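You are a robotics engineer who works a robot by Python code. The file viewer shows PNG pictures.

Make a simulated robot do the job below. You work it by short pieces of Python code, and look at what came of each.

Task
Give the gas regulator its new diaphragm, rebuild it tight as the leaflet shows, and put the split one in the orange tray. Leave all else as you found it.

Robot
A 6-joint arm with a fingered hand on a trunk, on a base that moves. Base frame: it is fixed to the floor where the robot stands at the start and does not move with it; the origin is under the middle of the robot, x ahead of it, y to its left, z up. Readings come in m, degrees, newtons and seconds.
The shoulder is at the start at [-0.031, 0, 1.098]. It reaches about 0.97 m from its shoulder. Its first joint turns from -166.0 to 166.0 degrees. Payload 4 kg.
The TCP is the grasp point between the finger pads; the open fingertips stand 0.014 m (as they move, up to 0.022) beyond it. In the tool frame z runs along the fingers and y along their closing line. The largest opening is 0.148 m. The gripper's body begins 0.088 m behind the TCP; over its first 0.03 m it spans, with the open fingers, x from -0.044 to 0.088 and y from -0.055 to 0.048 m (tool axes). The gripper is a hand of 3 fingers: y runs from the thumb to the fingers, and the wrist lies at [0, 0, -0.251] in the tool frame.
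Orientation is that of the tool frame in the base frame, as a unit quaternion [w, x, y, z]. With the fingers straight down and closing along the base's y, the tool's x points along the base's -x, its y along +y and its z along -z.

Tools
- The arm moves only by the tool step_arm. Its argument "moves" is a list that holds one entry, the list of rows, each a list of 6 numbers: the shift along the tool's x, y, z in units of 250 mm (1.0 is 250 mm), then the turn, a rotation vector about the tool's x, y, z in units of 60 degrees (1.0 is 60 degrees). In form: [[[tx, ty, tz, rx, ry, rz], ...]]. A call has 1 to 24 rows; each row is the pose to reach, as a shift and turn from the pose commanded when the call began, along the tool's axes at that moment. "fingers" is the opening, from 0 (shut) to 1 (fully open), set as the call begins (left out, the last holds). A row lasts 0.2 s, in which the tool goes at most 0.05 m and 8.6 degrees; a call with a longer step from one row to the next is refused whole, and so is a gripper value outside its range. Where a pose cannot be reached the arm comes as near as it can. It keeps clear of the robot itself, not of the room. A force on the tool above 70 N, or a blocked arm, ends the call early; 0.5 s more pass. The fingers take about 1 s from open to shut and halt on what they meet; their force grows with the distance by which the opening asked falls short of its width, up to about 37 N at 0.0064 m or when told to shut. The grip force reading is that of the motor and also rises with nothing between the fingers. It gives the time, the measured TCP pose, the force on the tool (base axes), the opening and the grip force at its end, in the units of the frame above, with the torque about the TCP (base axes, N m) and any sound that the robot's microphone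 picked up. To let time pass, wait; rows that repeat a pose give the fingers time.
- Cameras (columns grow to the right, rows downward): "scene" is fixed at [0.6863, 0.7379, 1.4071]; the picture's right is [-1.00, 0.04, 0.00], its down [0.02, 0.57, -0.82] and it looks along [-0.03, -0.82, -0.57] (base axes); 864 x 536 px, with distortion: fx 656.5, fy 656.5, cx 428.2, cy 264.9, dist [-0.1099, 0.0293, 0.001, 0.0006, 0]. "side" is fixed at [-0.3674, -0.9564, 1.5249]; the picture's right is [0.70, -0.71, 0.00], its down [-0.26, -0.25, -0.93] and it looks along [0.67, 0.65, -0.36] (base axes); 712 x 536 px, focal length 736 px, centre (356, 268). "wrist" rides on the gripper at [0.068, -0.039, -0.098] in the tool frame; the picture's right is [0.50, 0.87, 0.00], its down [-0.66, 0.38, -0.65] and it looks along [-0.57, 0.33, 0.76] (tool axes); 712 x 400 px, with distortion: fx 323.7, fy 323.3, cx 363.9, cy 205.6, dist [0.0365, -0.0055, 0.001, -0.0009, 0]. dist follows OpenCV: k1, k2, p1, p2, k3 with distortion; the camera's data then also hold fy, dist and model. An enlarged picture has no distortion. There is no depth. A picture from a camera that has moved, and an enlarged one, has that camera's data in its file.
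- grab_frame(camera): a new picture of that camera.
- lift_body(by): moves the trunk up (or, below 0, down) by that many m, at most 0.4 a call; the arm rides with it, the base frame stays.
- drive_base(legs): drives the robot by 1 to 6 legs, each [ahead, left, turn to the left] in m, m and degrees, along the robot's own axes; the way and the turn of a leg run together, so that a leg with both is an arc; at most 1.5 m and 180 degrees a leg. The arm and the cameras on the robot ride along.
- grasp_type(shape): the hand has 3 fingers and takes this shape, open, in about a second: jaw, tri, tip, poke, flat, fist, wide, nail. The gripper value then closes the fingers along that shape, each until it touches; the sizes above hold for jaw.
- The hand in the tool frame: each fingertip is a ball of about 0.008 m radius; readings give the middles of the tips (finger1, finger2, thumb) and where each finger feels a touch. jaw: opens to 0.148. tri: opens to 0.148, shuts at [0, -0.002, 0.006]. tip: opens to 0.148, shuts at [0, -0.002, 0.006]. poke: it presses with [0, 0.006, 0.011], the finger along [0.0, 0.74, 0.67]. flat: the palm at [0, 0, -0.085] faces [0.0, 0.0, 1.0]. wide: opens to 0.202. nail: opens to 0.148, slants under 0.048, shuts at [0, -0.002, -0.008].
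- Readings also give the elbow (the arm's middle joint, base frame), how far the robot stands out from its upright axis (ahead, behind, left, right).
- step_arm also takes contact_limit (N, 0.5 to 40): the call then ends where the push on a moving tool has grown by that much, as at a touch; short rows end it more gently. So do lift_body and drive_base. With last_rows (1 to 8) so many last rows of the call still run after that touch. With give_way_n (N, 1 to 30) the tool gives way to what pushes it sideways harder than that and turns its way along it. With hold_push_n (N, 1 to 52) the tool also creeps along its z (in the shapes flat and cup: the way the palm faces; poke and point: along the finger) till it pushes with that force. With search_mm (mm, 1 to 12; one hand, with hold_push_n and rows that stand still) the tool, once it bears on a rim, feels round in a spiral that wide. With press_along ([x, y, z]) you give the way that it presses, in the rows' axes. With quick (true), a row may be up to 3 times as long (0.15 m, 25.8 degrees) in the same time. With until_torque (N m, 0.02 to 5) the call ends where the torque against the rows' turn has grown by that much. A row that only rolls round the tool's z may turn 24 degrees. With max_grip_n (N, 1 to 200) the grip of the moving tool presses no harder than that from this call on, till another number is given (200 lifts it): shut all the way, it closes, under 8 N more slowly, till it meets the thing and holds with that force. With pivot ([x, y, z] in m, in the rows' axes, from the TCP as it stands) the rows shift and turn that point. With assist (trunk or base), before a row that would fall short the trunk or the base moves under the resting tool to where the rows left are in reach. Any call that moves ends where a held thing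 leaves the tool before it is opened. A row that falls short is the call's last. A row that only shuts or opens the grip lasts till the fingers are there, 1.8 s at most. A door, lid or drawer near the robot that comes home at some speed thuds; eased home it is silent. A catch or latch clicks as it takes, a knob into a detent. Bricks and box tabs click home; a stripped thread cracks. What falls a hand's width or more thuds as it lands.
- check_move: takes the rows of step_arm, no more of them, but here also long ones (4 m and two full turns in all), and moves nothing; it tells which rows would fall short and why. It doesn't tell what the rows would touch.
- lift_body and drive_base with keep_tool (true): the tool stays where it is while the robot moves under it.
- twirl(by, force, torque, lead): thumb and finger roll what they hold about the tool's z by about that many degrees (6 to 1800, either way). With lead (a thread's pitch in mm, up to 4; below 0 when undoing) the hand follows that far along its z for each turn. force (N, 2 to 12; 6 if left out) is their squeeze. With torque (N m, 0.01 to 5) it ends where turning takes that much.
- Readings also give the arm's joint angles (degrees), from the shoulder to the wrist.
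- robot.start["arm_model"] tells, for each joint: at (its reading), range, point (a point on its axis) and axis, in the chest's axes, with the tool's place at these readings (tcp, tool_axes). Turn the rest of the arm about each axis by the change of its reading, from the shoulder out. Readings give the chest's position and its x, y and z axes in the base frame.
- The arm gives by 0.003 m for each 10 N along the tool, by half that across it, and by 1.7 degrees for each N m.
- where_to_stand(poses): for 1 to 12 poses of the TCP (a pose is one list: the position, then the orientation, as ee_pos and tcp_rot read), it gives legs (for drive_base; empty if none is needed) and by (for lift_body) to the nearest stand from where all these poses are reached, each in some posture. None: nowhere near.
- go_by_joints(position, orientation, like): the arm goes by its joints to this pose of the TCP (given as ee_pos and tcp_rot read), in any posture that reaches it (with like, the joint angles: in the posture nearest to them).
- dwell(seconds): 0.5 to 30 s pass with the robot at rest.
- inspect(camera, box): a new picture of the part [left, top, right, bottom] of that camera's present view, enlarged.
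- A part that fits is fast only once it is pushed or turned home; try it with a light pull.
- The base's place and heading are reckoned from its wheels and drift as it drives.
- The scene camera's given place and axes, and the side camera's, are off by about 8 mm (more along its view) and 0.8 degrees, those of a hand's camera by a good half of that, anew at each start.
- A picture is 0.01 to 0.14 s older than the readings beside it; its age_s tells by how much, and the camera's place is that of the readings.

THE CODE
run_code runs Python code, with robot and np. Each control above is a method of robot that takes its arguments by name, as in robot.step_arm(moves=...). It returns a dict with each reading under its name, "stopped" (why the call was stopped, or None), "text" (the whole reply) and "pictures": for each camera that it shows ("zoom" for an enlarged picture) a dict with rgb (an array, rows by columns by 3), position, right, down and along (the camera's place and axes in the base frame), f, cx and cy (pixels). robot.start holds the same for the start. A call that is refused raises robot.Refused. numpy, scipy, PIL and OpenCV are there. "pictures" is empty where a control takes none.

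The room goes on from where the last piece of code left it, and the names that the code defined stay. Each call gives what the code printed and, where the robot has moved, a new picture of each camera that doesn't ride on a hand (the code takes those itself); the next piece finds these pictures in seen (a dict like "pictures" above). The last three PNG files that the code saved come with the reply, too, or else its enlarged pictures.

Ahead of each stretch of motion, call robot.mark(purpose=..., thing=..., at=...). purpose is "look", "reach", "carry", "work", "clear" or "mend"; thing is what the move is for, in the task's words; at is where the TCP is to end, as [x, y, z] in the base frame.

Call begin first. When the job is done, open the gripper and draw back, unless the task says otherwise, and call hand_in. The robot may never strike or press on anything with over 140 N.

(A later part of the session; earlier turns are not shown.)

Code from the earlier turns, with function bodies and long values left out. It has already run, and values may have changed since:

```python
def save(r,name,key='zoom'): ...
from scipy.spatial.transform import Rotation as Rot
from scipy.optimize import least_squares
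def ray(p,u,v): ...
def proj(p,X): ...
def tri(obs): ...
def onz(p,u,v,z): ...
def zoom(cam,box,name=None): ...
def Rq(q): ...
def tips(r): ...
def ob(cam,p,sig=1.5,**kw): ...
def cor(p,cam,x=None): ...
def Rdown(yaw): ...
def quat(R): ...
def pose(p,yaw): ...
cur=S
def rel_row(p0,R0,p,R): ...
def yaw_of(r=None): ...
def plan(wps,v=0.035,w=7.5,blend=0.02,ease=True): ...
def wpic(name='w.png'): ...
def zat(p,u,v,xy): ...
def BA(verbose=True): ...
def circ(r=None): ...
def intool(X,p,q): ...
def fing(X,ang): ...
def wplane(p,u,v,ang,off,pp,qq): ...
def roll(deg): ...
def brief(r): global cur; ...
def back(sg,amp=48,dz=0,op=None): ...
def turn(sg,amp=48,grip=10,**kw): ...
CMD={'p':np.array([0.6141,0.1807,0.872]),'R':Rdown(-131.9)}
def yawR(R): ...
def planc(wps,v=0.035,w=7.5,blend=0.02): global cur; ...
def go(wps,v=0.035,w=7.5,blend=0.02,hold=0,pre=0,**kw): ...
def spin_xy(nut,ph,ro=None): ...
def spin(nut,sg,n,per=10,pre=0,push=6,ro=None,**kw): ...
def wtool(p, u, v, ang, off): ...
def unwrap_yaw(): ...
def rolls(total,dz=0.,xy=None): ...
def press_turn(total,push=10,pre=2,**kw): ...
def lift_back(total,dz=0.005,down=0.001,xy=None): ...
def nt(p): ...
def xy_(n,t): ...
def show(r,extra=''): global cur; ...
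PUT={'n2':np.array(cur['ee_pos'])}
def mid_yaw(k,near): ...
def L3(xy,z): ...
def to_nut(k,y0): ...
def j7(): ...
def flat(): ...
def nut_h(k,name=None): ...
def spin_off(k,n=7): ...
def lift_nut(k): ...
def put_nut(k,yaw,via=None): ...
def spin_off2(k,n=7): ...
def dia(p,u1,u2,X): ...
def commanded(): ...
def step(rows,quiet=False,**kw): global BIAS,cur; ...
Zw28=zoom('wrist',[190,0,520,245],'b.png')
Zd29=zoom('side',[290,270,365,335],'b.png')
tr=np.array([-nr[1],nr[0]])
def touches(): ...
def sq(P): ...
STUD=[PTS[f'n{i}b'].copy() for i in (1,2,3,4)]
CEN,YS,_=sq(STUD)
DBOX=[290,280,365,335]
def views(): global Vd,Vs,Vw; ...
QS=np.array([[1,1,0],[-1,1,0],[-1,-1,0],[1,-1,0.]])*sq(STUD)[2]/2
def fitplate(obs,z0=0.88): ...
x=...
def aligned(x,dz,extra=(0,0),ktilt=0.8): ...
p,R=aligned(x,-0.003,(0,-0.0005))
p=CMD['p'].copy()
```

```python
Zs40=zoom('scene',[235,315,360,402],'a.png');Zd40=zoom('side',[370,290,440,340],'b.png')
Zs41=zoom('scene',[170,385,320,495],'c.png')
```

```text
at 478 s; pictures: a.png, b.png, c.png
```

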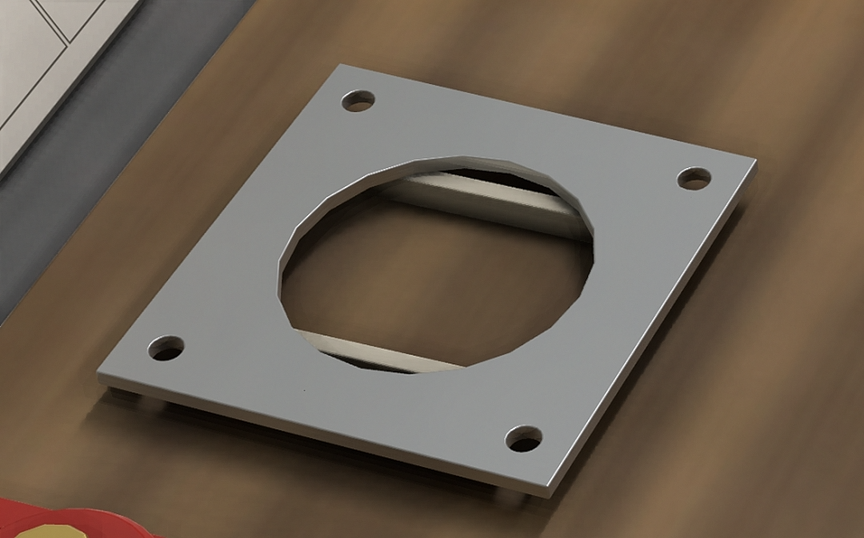

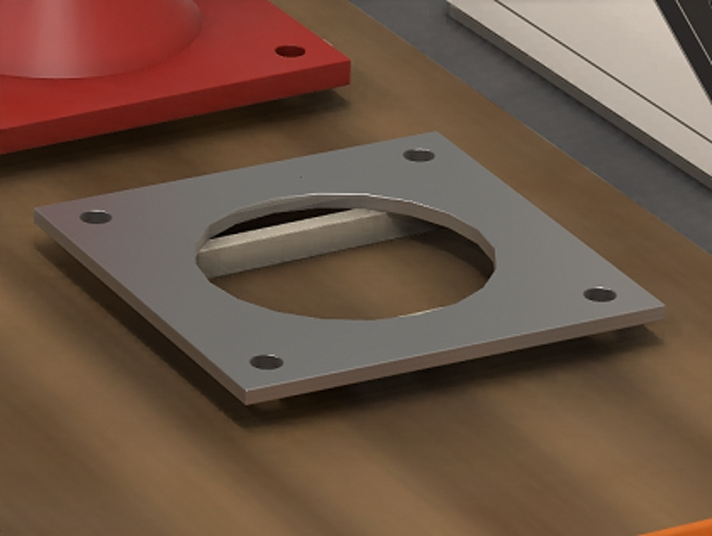

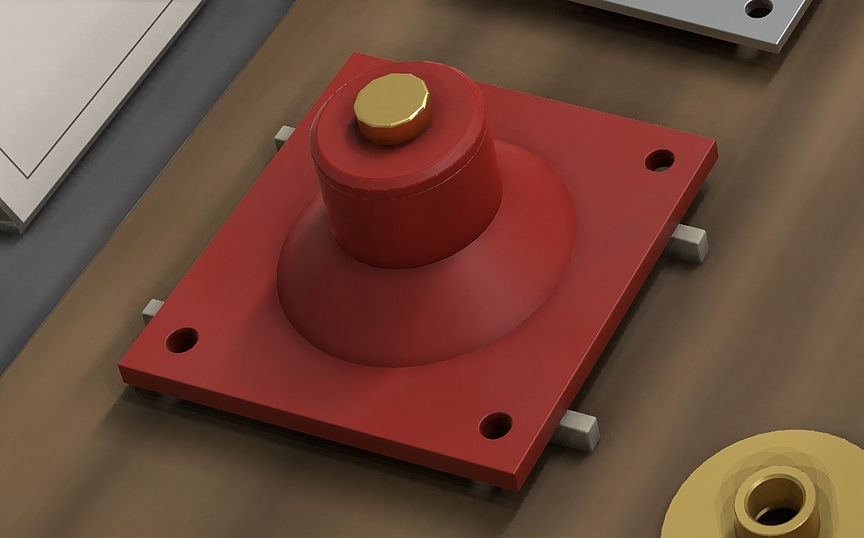

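```python
xr=fitplate([(cor(Zs40,'scene'),{1:(167,348),2:(523,439),3:(694,179),4:(359,101)}),(cor(Zd40,'side'),{1:(419,155),2:(95,217),3:(266,362),4:(600,294)})],0.8)
yr=np.degrees(xr[5]);print(PUT['ring'])
T=xr[:2]+0.003*tr-[0.0003,0.0007];zt=0.8068
p=CMD['p'].copy()
robot.mark(purpose='clear',thing='new diaphragm',at=L3(p,0.895))
go([(L3(p,0.895),-49)],pre=1,v=0.015,fingers=0.028/0.148,quiet=True)
robot.mark(purpose='reach',thing='clamp plate',at=L3(T,zt))
go([(L3(p[:2]+0.1*(T-p[:2]),0.915),-45),(L3(T,0.90),yr),(L3(T,0.835),yr)],v=0.028,blend=0.015,fingers=0.142/0.148,hold=1);print(cur['fingertips'])
Zs42=zoom('scene',[400,325,490,395],'a.png');Zd42=zoom('side',[290,280,365,335],'b.png')
go([(L3(T,zt),yr)],v=0.008,hold=1,contact_limit=3)
if abs(cur['ee_pos'][2]-zt)>0.0013:
    CMD['p'][2]=cur['ee_pos'][2];go([(L3(CMD['p'],zt),None)])
r=step([[0]*6,[0]*6,[0]*6],fingers=0,max_grip_n=14);print(r['fingertips'],r.get('touch'));print(touches())
zoom('side',[360,280,450,345],'c.png');
```

```text
centre [0.831  0.0671 0.802 ] off mm [191.24 -58.77] dyaw -0.41 tilt [ 0.   -0.09] res 0.7
holes-studs mm [[191.3, -59.1, -67.7], [191.8, -58.5, -67.7], [191.1, -58.5, -67.8], [190.8, -59.0, -67.5]]
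[0.8282 0.0636 0.8073]
t=482.4 p=[0.8332, 0.0708, 0.8329] yaw=-20.7 tilt=0.3 F=[-0.1, 0.7, 0.1] T=[0.01, 0.0, 0.01] w=0.1419 g=0.0 j7=-85.2  err=[ 1.5  1.6 -2.1]
[[0.0682, 0.0385, 0.0061], [-0.0679, 0.0403, 0.0062], [-0.0001, -0.0787, 0.0061]]
t=484.1 p=[0.8316, 0.0698, 0.8076] yaw=-20.7 tilt=0.3 F=[0.6, 0.2, 0.0] T=[0.01, 0.03, -0.03] w=0.1419 g=0.0 j7=-85.2  err=[-0.1  0.6  0.8]
t=486.2 p=[0.8314, 0.0694, 0.8078] yaw=-20.8 tilt=0.3 F=[-0.14, -0.33, 0.29] T=[-0.1, 0.04, 0.02] w=0.1195 g=14.1 j7=-85.1  err=[-0.3  0.1  0.8]
[[0.0577, 0.0308, 0.0074], [-0.0602, 0.0318, 0.0067], [0.0001, -0.0626, 0.0072]] [[0.0528, 0.0305, 0.0067], [-0.0548, 0.0325, 0.0075], [-0.0006, -0.0569, 0.007]]
[array([0.7929, 0.1167, 0.801 ]), array([0.8942, 0.0803, 0.8006]), array([0.8117, 0.016 , 0.8006])]
at 486 s; pictures: scene, side, a.png, b.png, c.png
```

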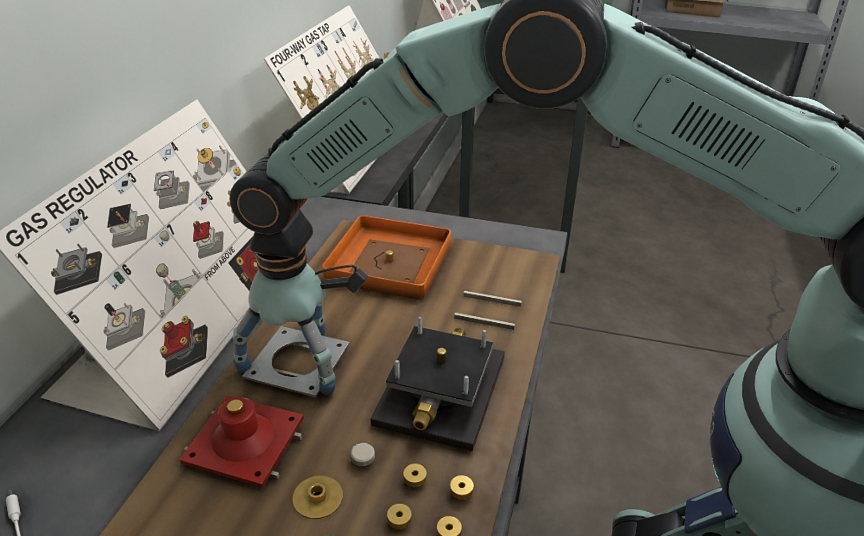

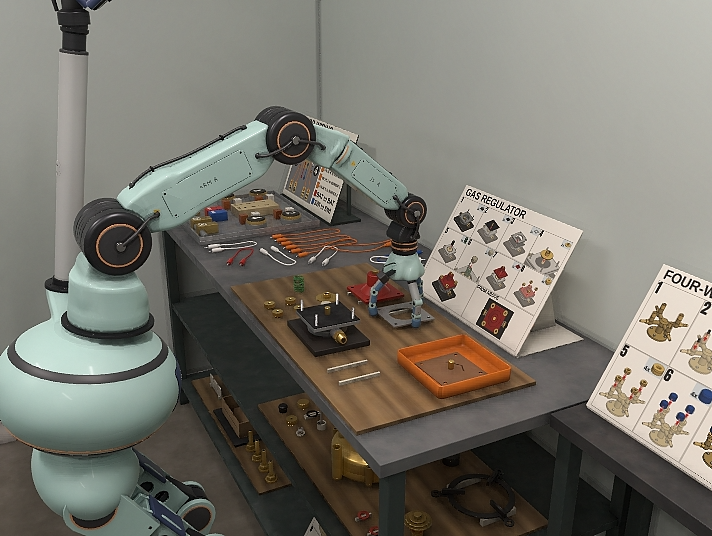

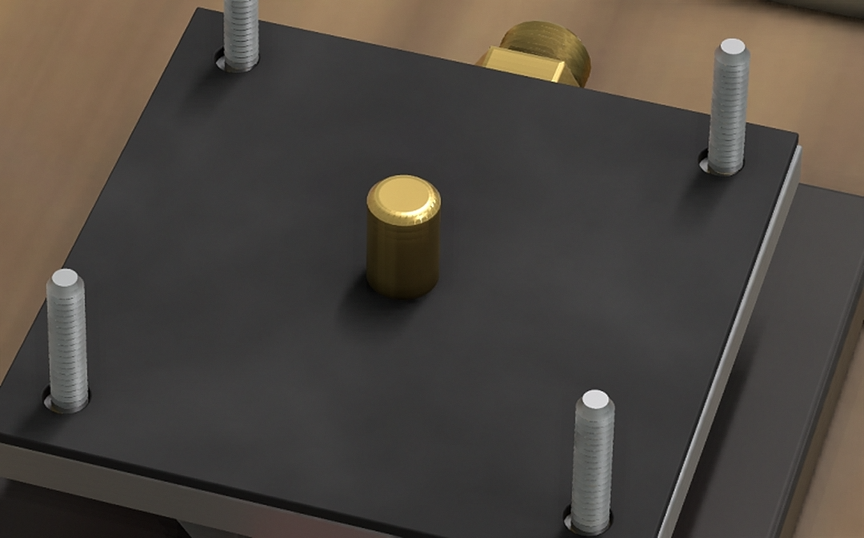

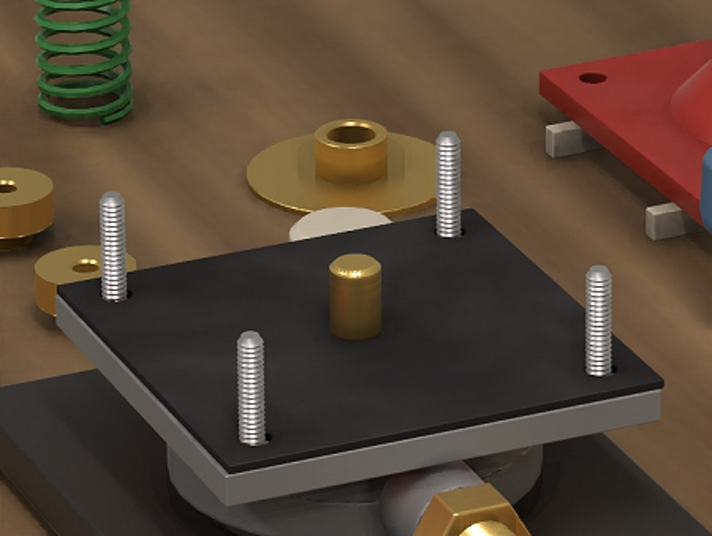

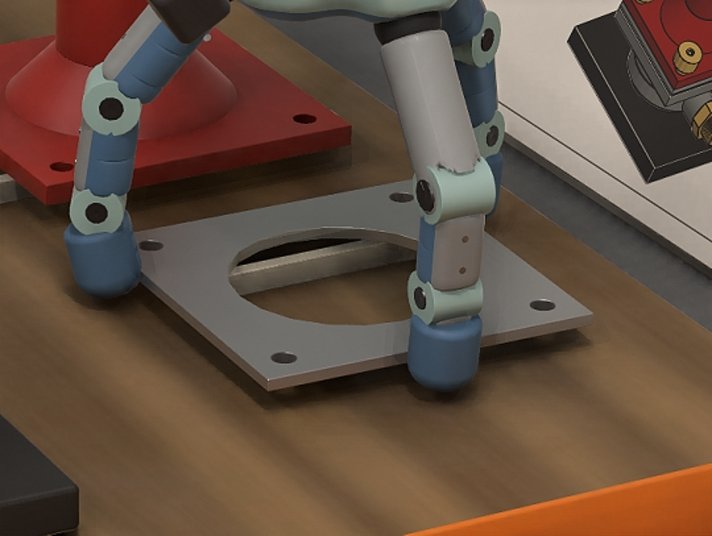

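```python
PIN=tri([(cor(Zs42,'scene'),404,194),(cor(Zd42,'side'),356,262)]);print(PIN);PIN=PIN[0]
robot.mark(purpose='carry',thing='clamp plate',at=L3(CEN,0.854))
p=CMD['p'].copy()
go([(L3(p,0.822),None)],v=0.004);print(cur['fingertips'],cur.get('touch'))
assert not cur['stopped'] and cur['width']>0.112
tc=cur['touch'];off=np.array([(tc[0][0]+tc[1][0])/2,tc[2][1]+0.0538,0]);print(off)
T=CEN-(Rdown(YS)@off)[:2]-[0.0002,0.0006]
go([(L3(p,0.898),YS),(L3(T,0.898),YS),(L3(T,0.885),YS)],v=0.022,blend=0.012,hold=1);print(cur['fingertips'],cur.get('touch'))
SBOX=[370,300,510,400]
def views():
    global Vs,Vd,Vw
    Vs=zoom('scene',SBOX,'a.png');Vd=zoom('side',DBOX,'b.png');Vw=wpic('c.png')
views()
```

```text
(array([0.6404, 0.1256, 0.862 ]), [0.0, 0.0])
t=487.7 p=[0.8312, 0.0693, 0.8235] yaw=-20.7 tilt=0.3 F=[-0.9, -0.6, -2.3] T=[-0.03, -0.04, 0.0] w=0.1189 g=13.8 j7=-85.2  err=[-0.4  0.1  2.2]
[[0.0579, 0.0332, 0.007], [-0.0603, 0.0333, 0.0074], [-0.0011, -0.0599, 0.0072]] [[0.0526, 0.0324, 0.0075], [-0.0554, 0.0346, 0.0071], [-0.0002, -0.0555, 0.0065]]
[-0.0014 -0.0017  0.    ]
t=491.3 p=[0.64, 0.1273, 0.8862] yaw=-20.9 tilt=0.3 F=[-0.7, -0.1, -2.8] T=[0.0, -0.03, 0.01] w=0.1197 g=13.9 j7=-84.5  err=[ 1.3 -0.   2. ]
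[[0.0581, 0.0347, 0.0072], [-0.0596, 0.0356, 0.0071], [0.0003, -0.059, 0.0072]] [[0.0527, 0.0354, 0.0072], [-0.0554, 0.0364, 0.0066], [-0.0001, -0.0531, 0.0068]]
at 491 s; pictures: scene, side, a.png, b.png, c.png
```

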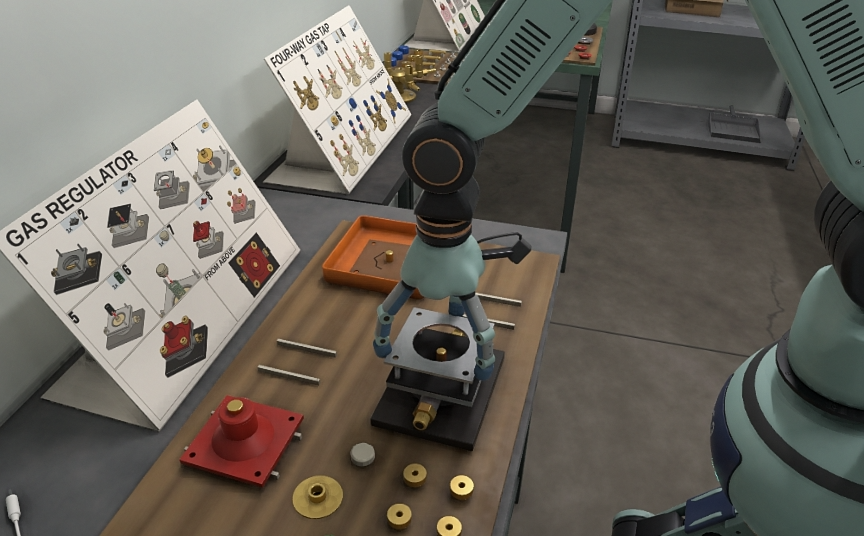

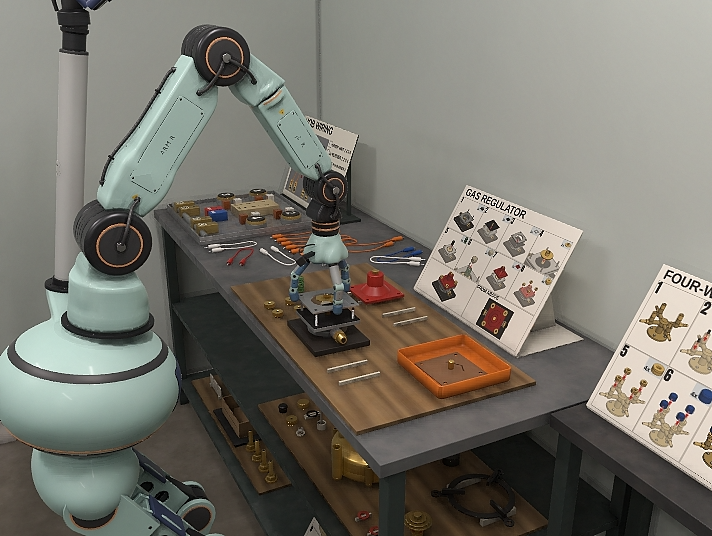

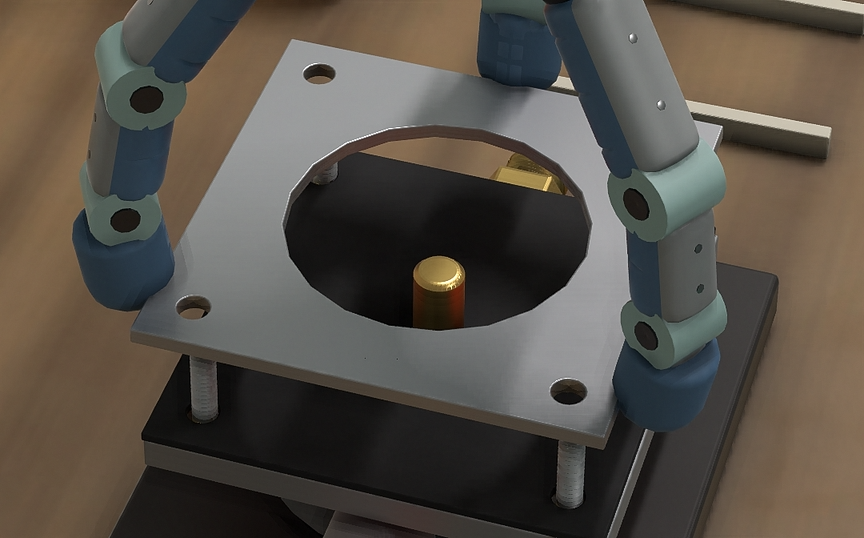

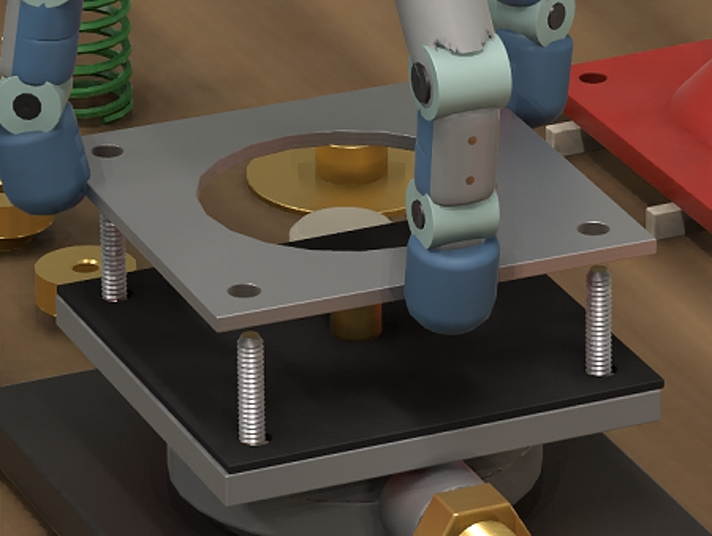

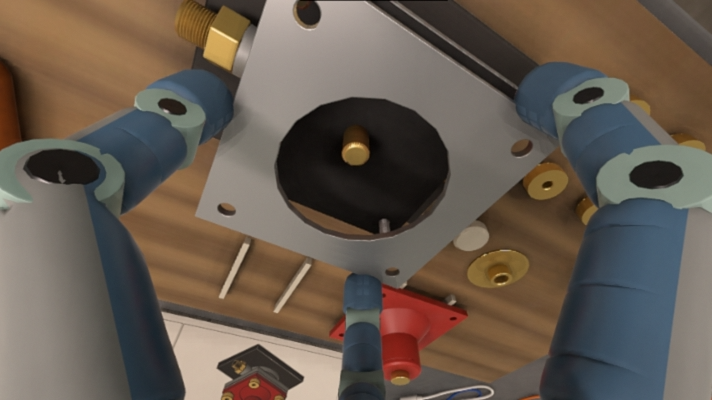

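```python
x=fitplate([(cor(Vs,'scene'),{1:(194,307),2:(569,391),4:(319,73)}),(cor(Vd,'side'),{2:(106,151),3:(244,290),4:(593,229)})])
e=np.array(cur['ee_pos'])-CMD['p'];print(e)
p,R=aligned(x,-0.002,0.5*e[:2]-0.0003*tr,ktilt=0.5);print(p,CMD['p'])
go([(p,R),(p-[0,0,0.010],R)],v=0.002,w=0.7,blend=0.0,contact_limit=2);print(cur['fingertips'],cur.get('touch'))
views()
```

```text
centre [0.6412 0.1291 0.8791] off mm [1.45 3.18] dyaw -0.22 tilt [0.4  0.31] res 1.0
holes-studs mm [[1.4, 3.0, 9.2], [1.8, 3.4, 9.9], [1.4, 3.3, 9.4], [1.2, 3.0, 8.9]]
[ 0.0009 -0.      0.0008]
[0.638  0.1239 0.8834] [0.6391 0.1273 0.8854]
t=493.4 p=[0.6385, 0.1253, 0.8739] yaw=-20.4 tilt=0.3 F=[-0.3, -0.5, -1.9] T=[0.01, 0.01, 0.01] w=0.1197 g=14.2 j7=-84.3  err=[0.6 1.5 1.1]
[[0.0581, 0.0347, 0.0072], [-0.0596, 0.0356, 0.0071], [0.0003, -0.059, 0.0072]] [[0.0526, 0.0346, 0.0066], [-0.056, 0.0356, 0.0065], [0.0005, -0.0528, 0.0073]]
at 493 s; pictures: scene, side, a.png, b.png, c.png
```

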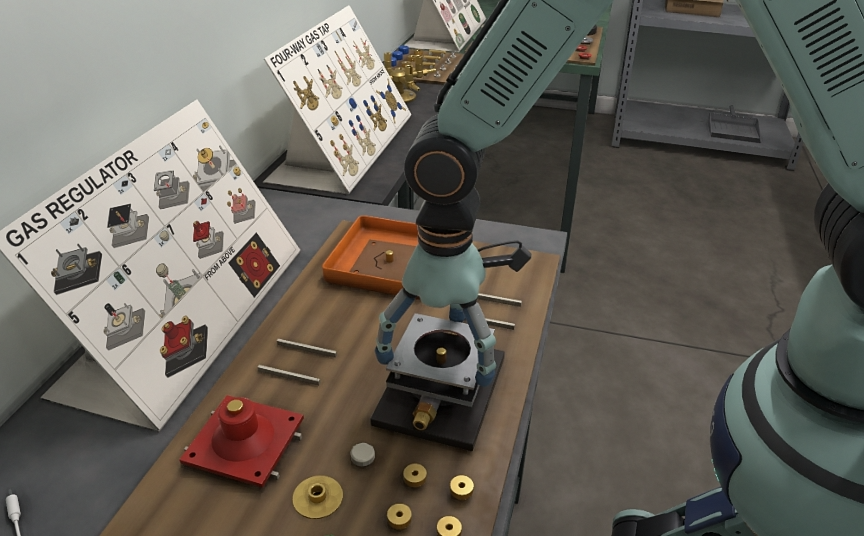

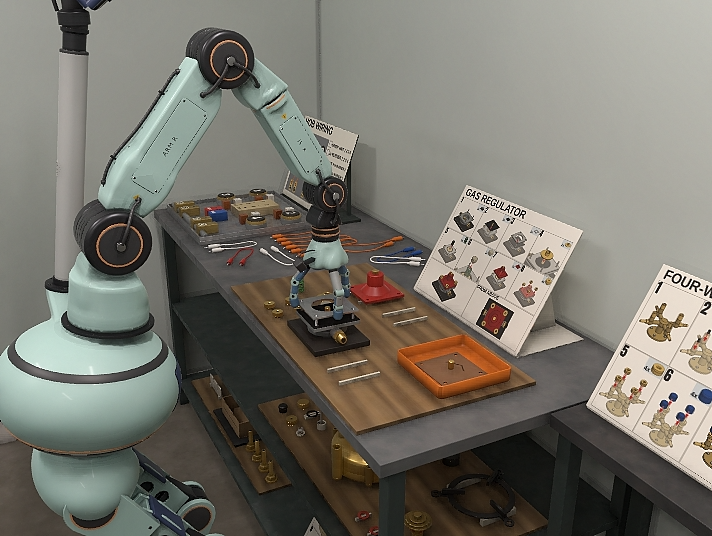

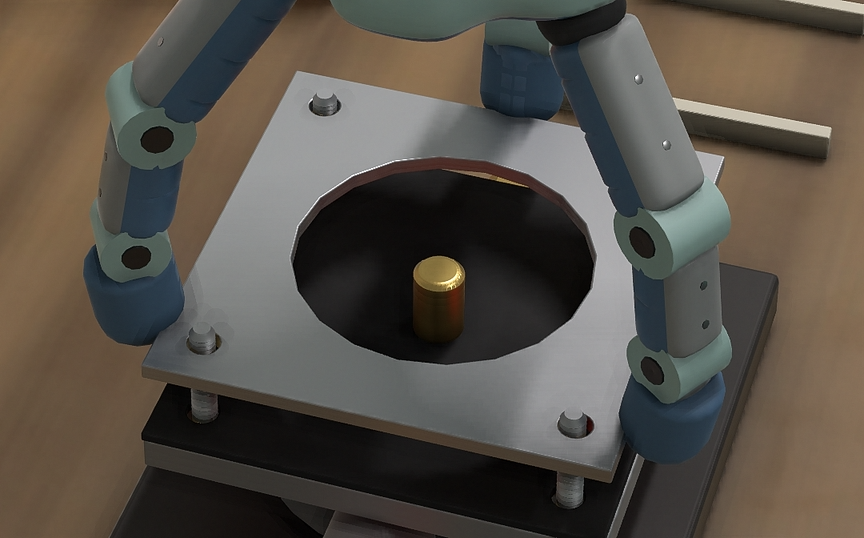

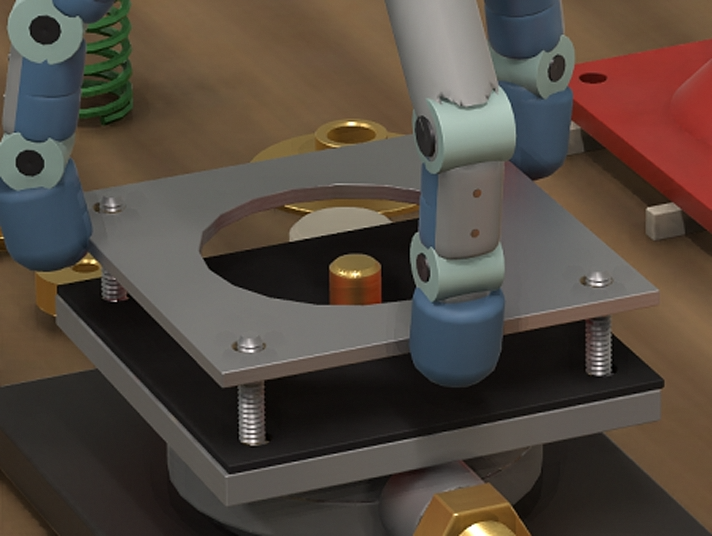

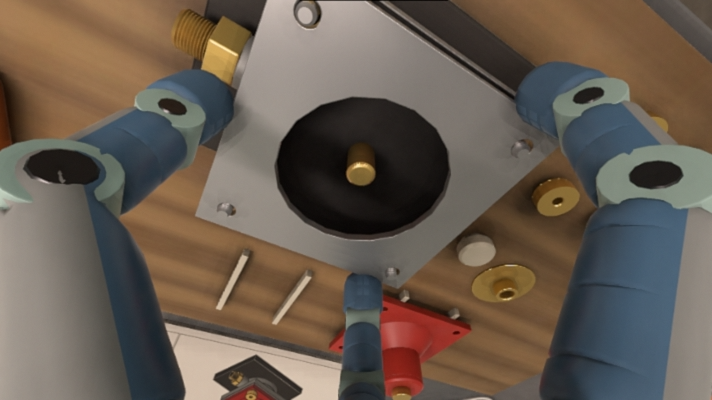

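```python
p=CMD['p'].copy()
go([(L3(p,0.850),CMD['R'])],v=0.004,contact_limit=6);print(cur.get('touch'))
Vd=zoom('side',DBOX,'a.png')
Zs43=zoom('scene',[285,435,485,536],'b.png');Zd43=zoom('side',[255,270,345,325],'c.png')
```

```text
t=495.4 p=[0.6387, 0.1253, 0.8546] yaw=-20.4 tilt=0.3 F=[-0.3, -0.2, 0.0] T=[-0.02, -0.02, -0.03] w=0.1194 g=13.8 j7=-84.2 stopped in row 7: the force on the tool changed by as much as was asked; the commanded pose now lies on the ro err=[0.6 1.1 0.1]
[[0.052, 0.0353, 0.0072], [-0.0561, 0.0362, 0.0073], [-0.0008, -0.0527, 0.0071]]
at 495 s; pictures: scene, side, a.png, b.png, c.png
```

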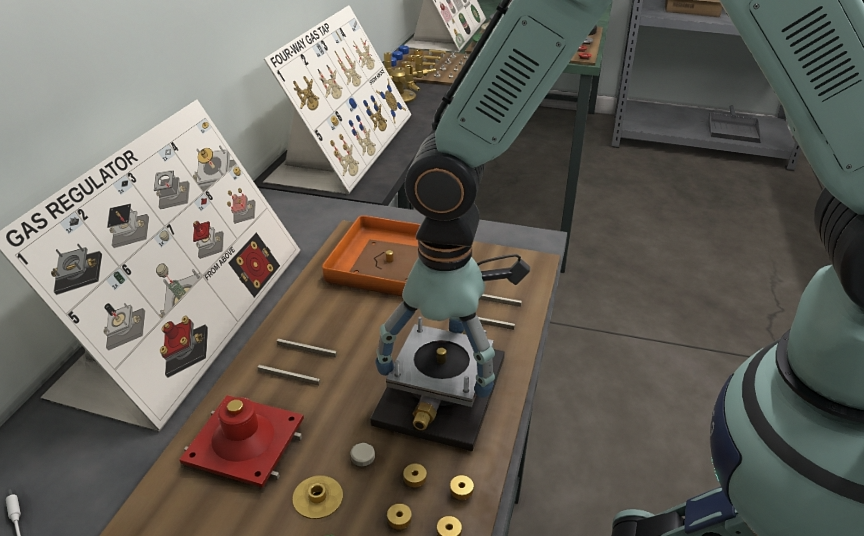

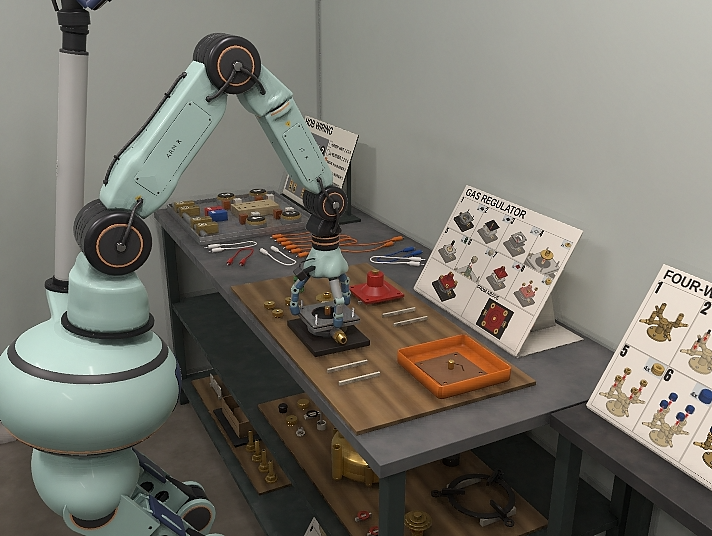

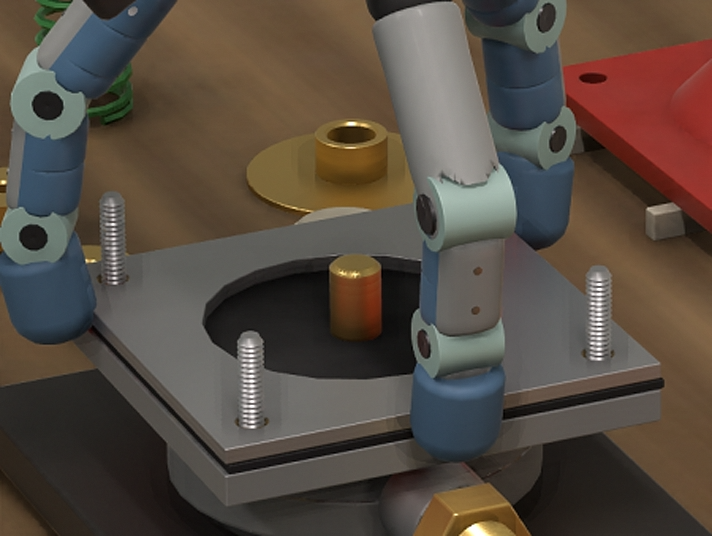

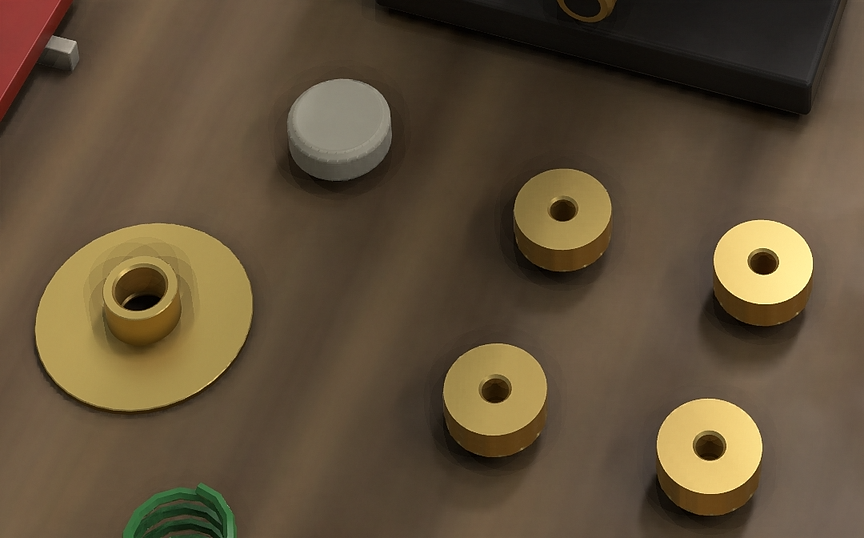

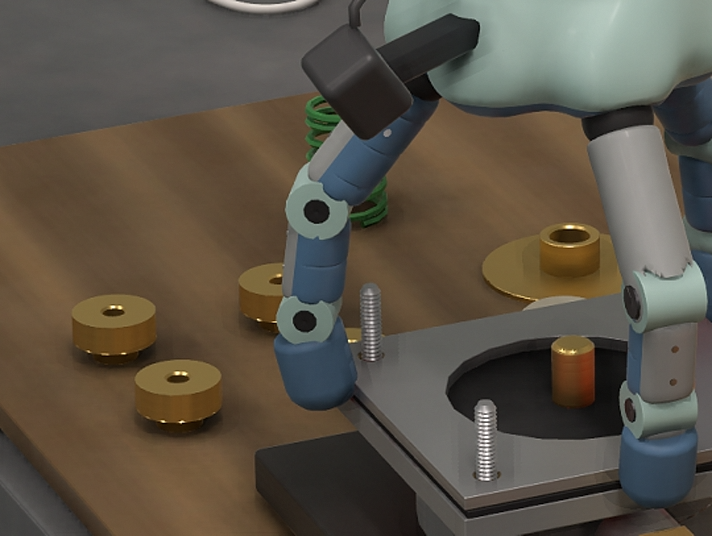

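```python
cs=cor(Zs43,'scene');cd=cor(Zd43,'side')
LOC={}
for k,a,b in (('disc',(141,287),(570,235)),('n2',(763,261),(178,377)),('n4',(709,445),(114,311))):
    LOC[k],e=tri([(cs,*a),(cd,*b)]);print(k,LOC[k],e,PUT[k])
zn=LOC['n2'][2]
for k,a in (('n1',(495,388)),('n3',(563,209)),('cap',(340,115))): LOC[k]=onz(cs,*a,zn);print(k,LOC[k],PUT[k])
LOC['spring']=onz(cor(Zd29,'side'),118,63,0.829);print(LOC['spring'],onz(cor(Zw28,'wrist'),372,231,0.829),PUT['spring'])
VB=np.array([-0.0002,-0.0007])   # vision to hand bias
T=LOC['disc'][:2]+VB;p=CMD['p'].copy()
robot.mark(purpose='clear',thing='clamp plate',at=L3(p,0.895))
go([(L3(p,0.895),-21)],pre=1,v=0.018,fingers=0.14/0.148,quiet=True)
robot.mark(purpose='reach',thing='brass disc',at=L3(T,0.807))
go([(L3(p[:2]+0.1*(T-p[:2]),0.915),-25),(L3(T,0.91),-51),(L3(T,0.86),-51)],v=0.025,blend=0.015,fingers=0.034/0.148,hold=1);print(cur['fingertips'])
Zs44=zoom('scene',[400,325,490,395],'a.png');Zd44=zoom('side',DBOX,'b.png')
go([(L3(T,0.819),-51)],v=0.02)
go([(L3(T,0.803),-51)],v=0.004,contact_limit=2)
r=step([[0]*6,[0]*6],fingers=0,max_grip_n=8);circ();print(r.get('touch'))
Zw45=zoom('wrist',[190,0,520,245],'c.png')
```

```text
disc [0.7863 0.2819 0.8032] [0.0001, 0.0001] [0.7834 0.2809 0.8073]
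n2 [0.6269 0.283  0.8054] [0.0, 0.0] [0.6246 0.2826 0.8076]
n4 [0.6446 0.3343 0.8053] [0.0, 0.0] [0.6441 0.3346 0.8042]
n1 [0.6961 0.3166 0.8054] [0.6954 0.3165 0.8049]
n3 [0.6778 0.2647 0.8054] [0.677  0.2634 0.8068]
cap [0.7372 0.2316 0.8054] [0.7362 0.2323 0.8062]
[0.7643 0.3627 0.829 ] [0.7654 0.3665 0.829 ] [0.7672 0.3649 0.8267]
t=500.6 p=[0.7862, 0.2792, 0.8588] yaw=-50.9 tilt=0.4 F=[0.2, -0.8, 1.0] T=[0.0, 0.01, 0.0] w=0.0335 g=0.0 j7=-31.8  err=[ 0.1 -2.  -1.2]
[[0.0219, 0.0132, 0.0061], [-0.0213, 0.0117, 0.0066], [0.0002, -0.0247, 0.0055]]
t=501.8 p=[0.7841, 0.2831, 0.8177] yaw=-50.8 tilt=0.3 F=[-0.1, 0.7, -0.6] T=[-0.02, 0.0, 0.02] w=0.0336 g=0.0 j7=-31.1  err=[-2.   1.9 -1.3]
t=503.4 p=[0.7859, 0.2801, 0.8073] yaw=-50.8 tilt=0.3 F=[0.2, 0.0, 0.8] T=[-0.01, 0.01, -0.02] w=0.0339 g=0.2 j7=-31.2 stopped in row 5: the force on the tool changed by as much as was asked; the commanded pose now lies on the ro err=[-0.1 -1.2 -0. ]
t=504.9 p=[0.7845, 0.2808, 0.8059] yaw=-50.8 tilt=0.3 F=[0.12, -0.53, 1.32] T=[-0.03, -0.02, -0.01] w=0.0145 g=6.2 j7=-32.0  err=[-1.5 -0.3 -1.4]
circle tool [-0.0211  0.1128] r 14.9 base [0.7846 0.2809 0.8001]
[[0.0091, 0.0052, 0.0046], [-0.0091, 0.0057, 0.0074], [-0.0011, -0.0088, 0.0061]]
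at 505 s; pictures: scene, side, a.png, b.png, c.png
```

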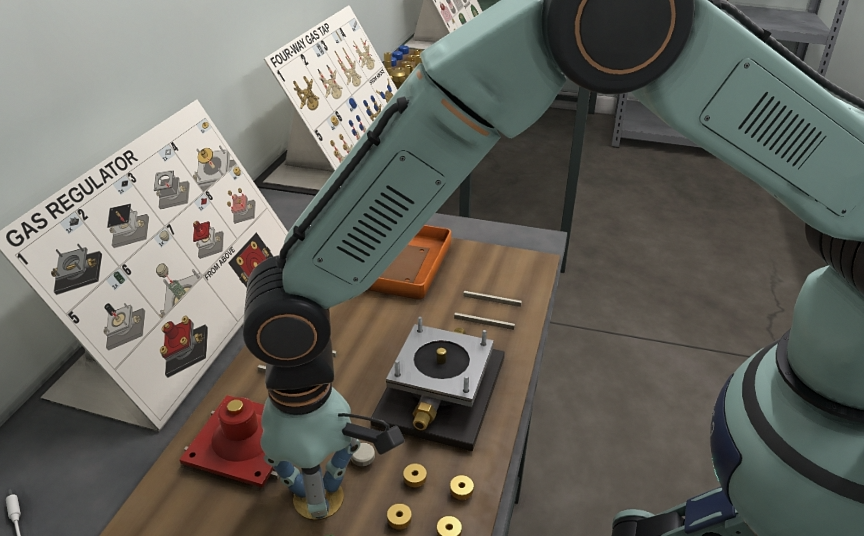

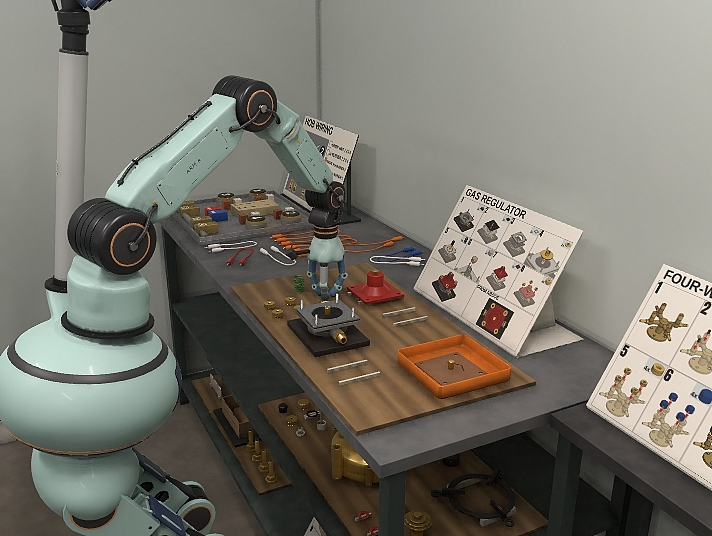

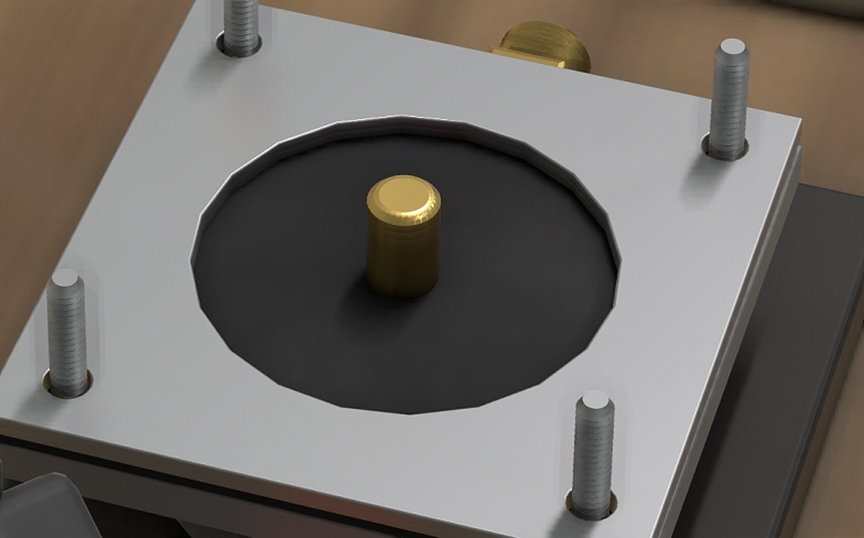

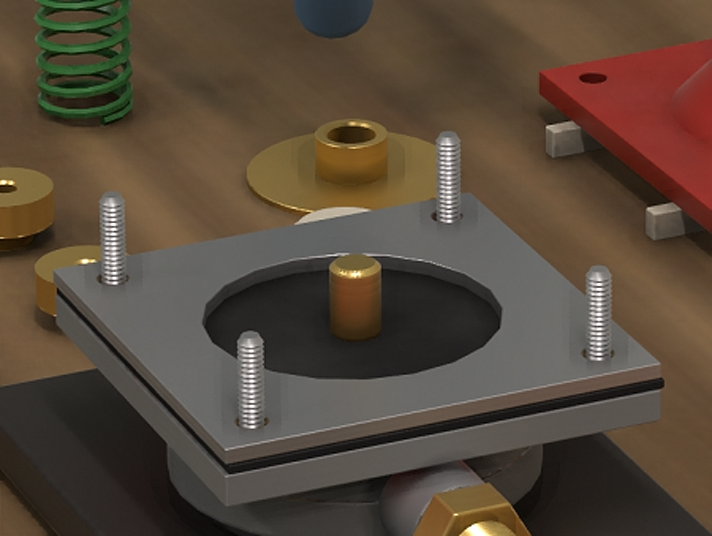

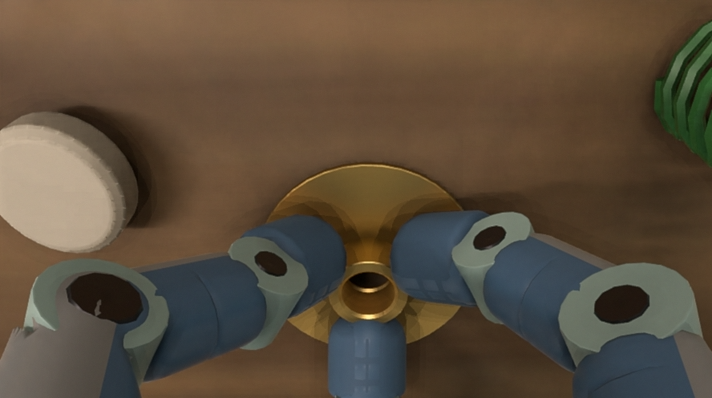

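```python
T=PIN[:2]+VB;p=CMD['p'].copy()
robot.mark(purpose='carry',thing='brass disc',at=L3(T,0.862))
go([(L3(p,0.83),None),(L3(p[:2]+0.1*(T-p[:2]),0.905),-51),(L3(T,0.905),-51),(L3(T,0.8845),-51)],v=0.028,blend=0.012,hold=1);circ()
Vs=zoom('scene',[400,315,490,385],'a.png');Vd=zoom('side',DBOX,'b.png');Vw=zoom('wrist',[190,0,520,245],'c.png')
```

```text
t=507.9 p=[0.6403, 0.1279, 0.8843] yaw=-51.4 tilt=0.0 F=[-0.2, 0.1, -0.5] T=[0.0, -0.01, 0.0] w=0.0146 g=5.6 j7=-53.9  err=[ 0.1  3.  -0.2]
circle tool [-0.7     0.6017] r 15.4 base [0.6412 0.1277 0.8786]
at 508 s; pictures: scene, side, a.png, b.png, c.png
```

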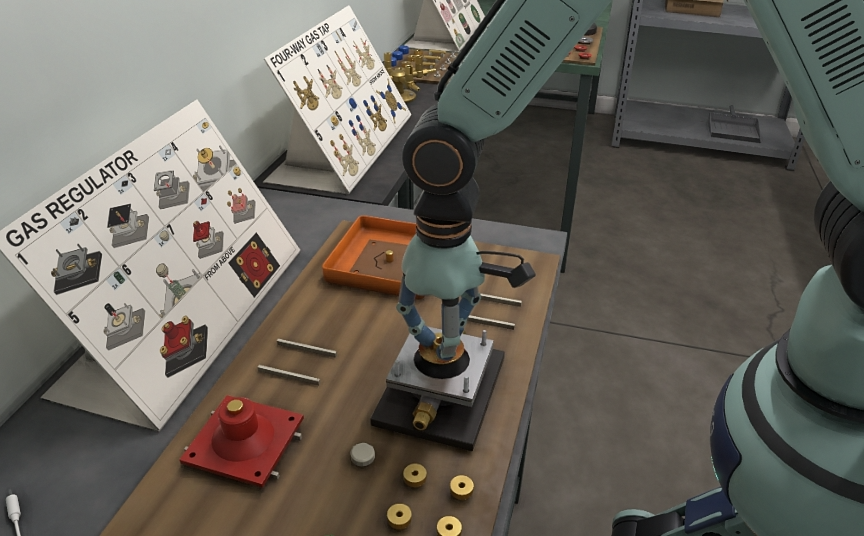

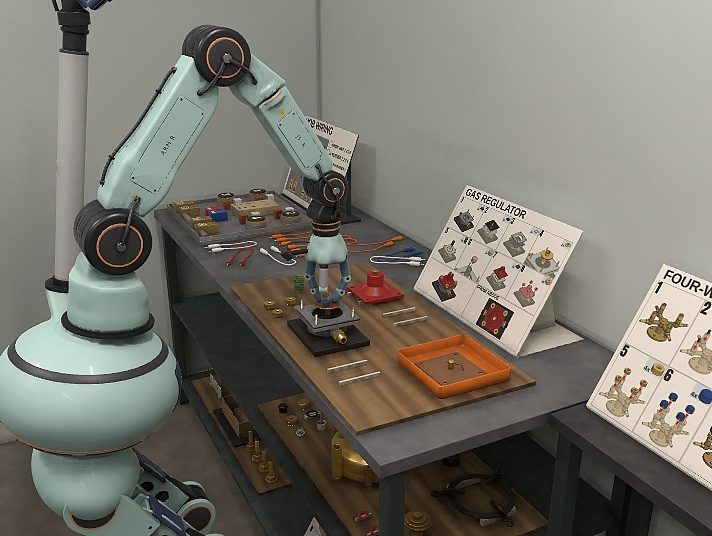

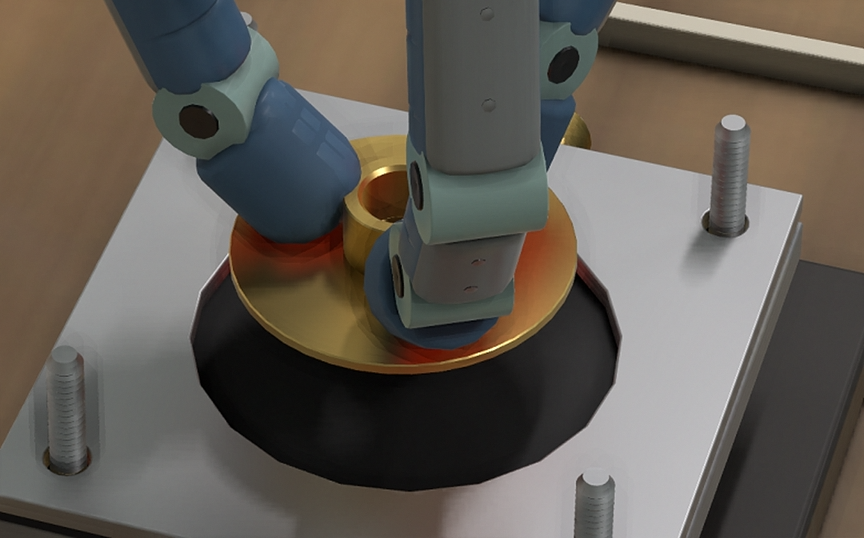

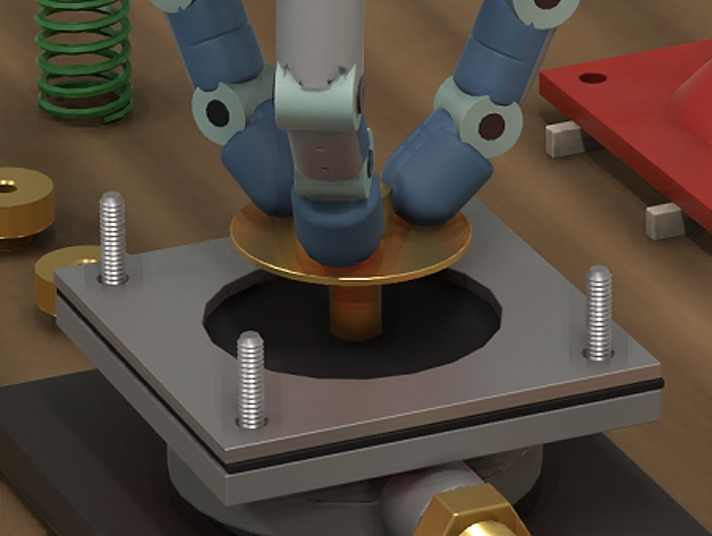

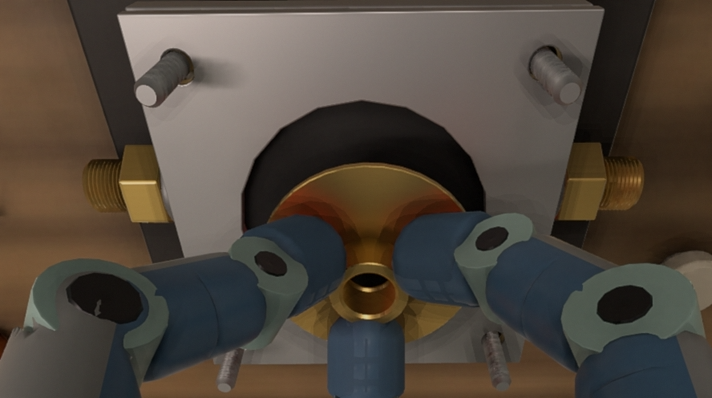

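```python
X,e=tri([(cor(Vs,'scene'),404,250),(cor(Vd,'side'),350.5,230)]);print(X,e,(X-PIN)*1000)
e=np.array(cur['ee_pos'])-CMD['p']
def target_from(X,G,k=0.6):
    e=np.array(cur['ee_pos'])-CMD['p'];return CMD['p'][:2]+(G[:2]-X[:2])+k*e[:2]
T=target_from(X,PIN);print(T,CMD['p'])
go([(L3(T,0.8835),-51),(L3(T,0.857),-51)],v=0.003,blend=0,contact_limit=3);circ()
Vs=zoom('scene',[400,315,490,385],'a.png');Vd=zoom('side',DBOX,'b.png');Vw=zoom('wrist',[190,0,520,245],'c.png')
```

```text
[0.6408 0.1282 0.869 ] [0.0003, 0.0003] [0.4551 2.5576 6.997 ]
[0.6398 0.1244] [0.6402 0.1255 0.8845]
t=509.4 p=[0.6395, 0.1247, 0.8779] yaw=-50.8 tilt=0.2 F=[0.2, 0.0, 0.2] T=[-0.01, -0.02, 0.03] w=0.0146 g=6.5 j7=-54.4 stopped in row 5: the force on the tool changed by as much as was asked; the commanded pose now lies on the ro err=[-0.3  0.3  0. ]
circle tool [0.995 0.412] r 15.2 base [0.6392 0.1257 0.8726]
at 509 s; pictures: scene, side, a.png, b.png, c.png
```

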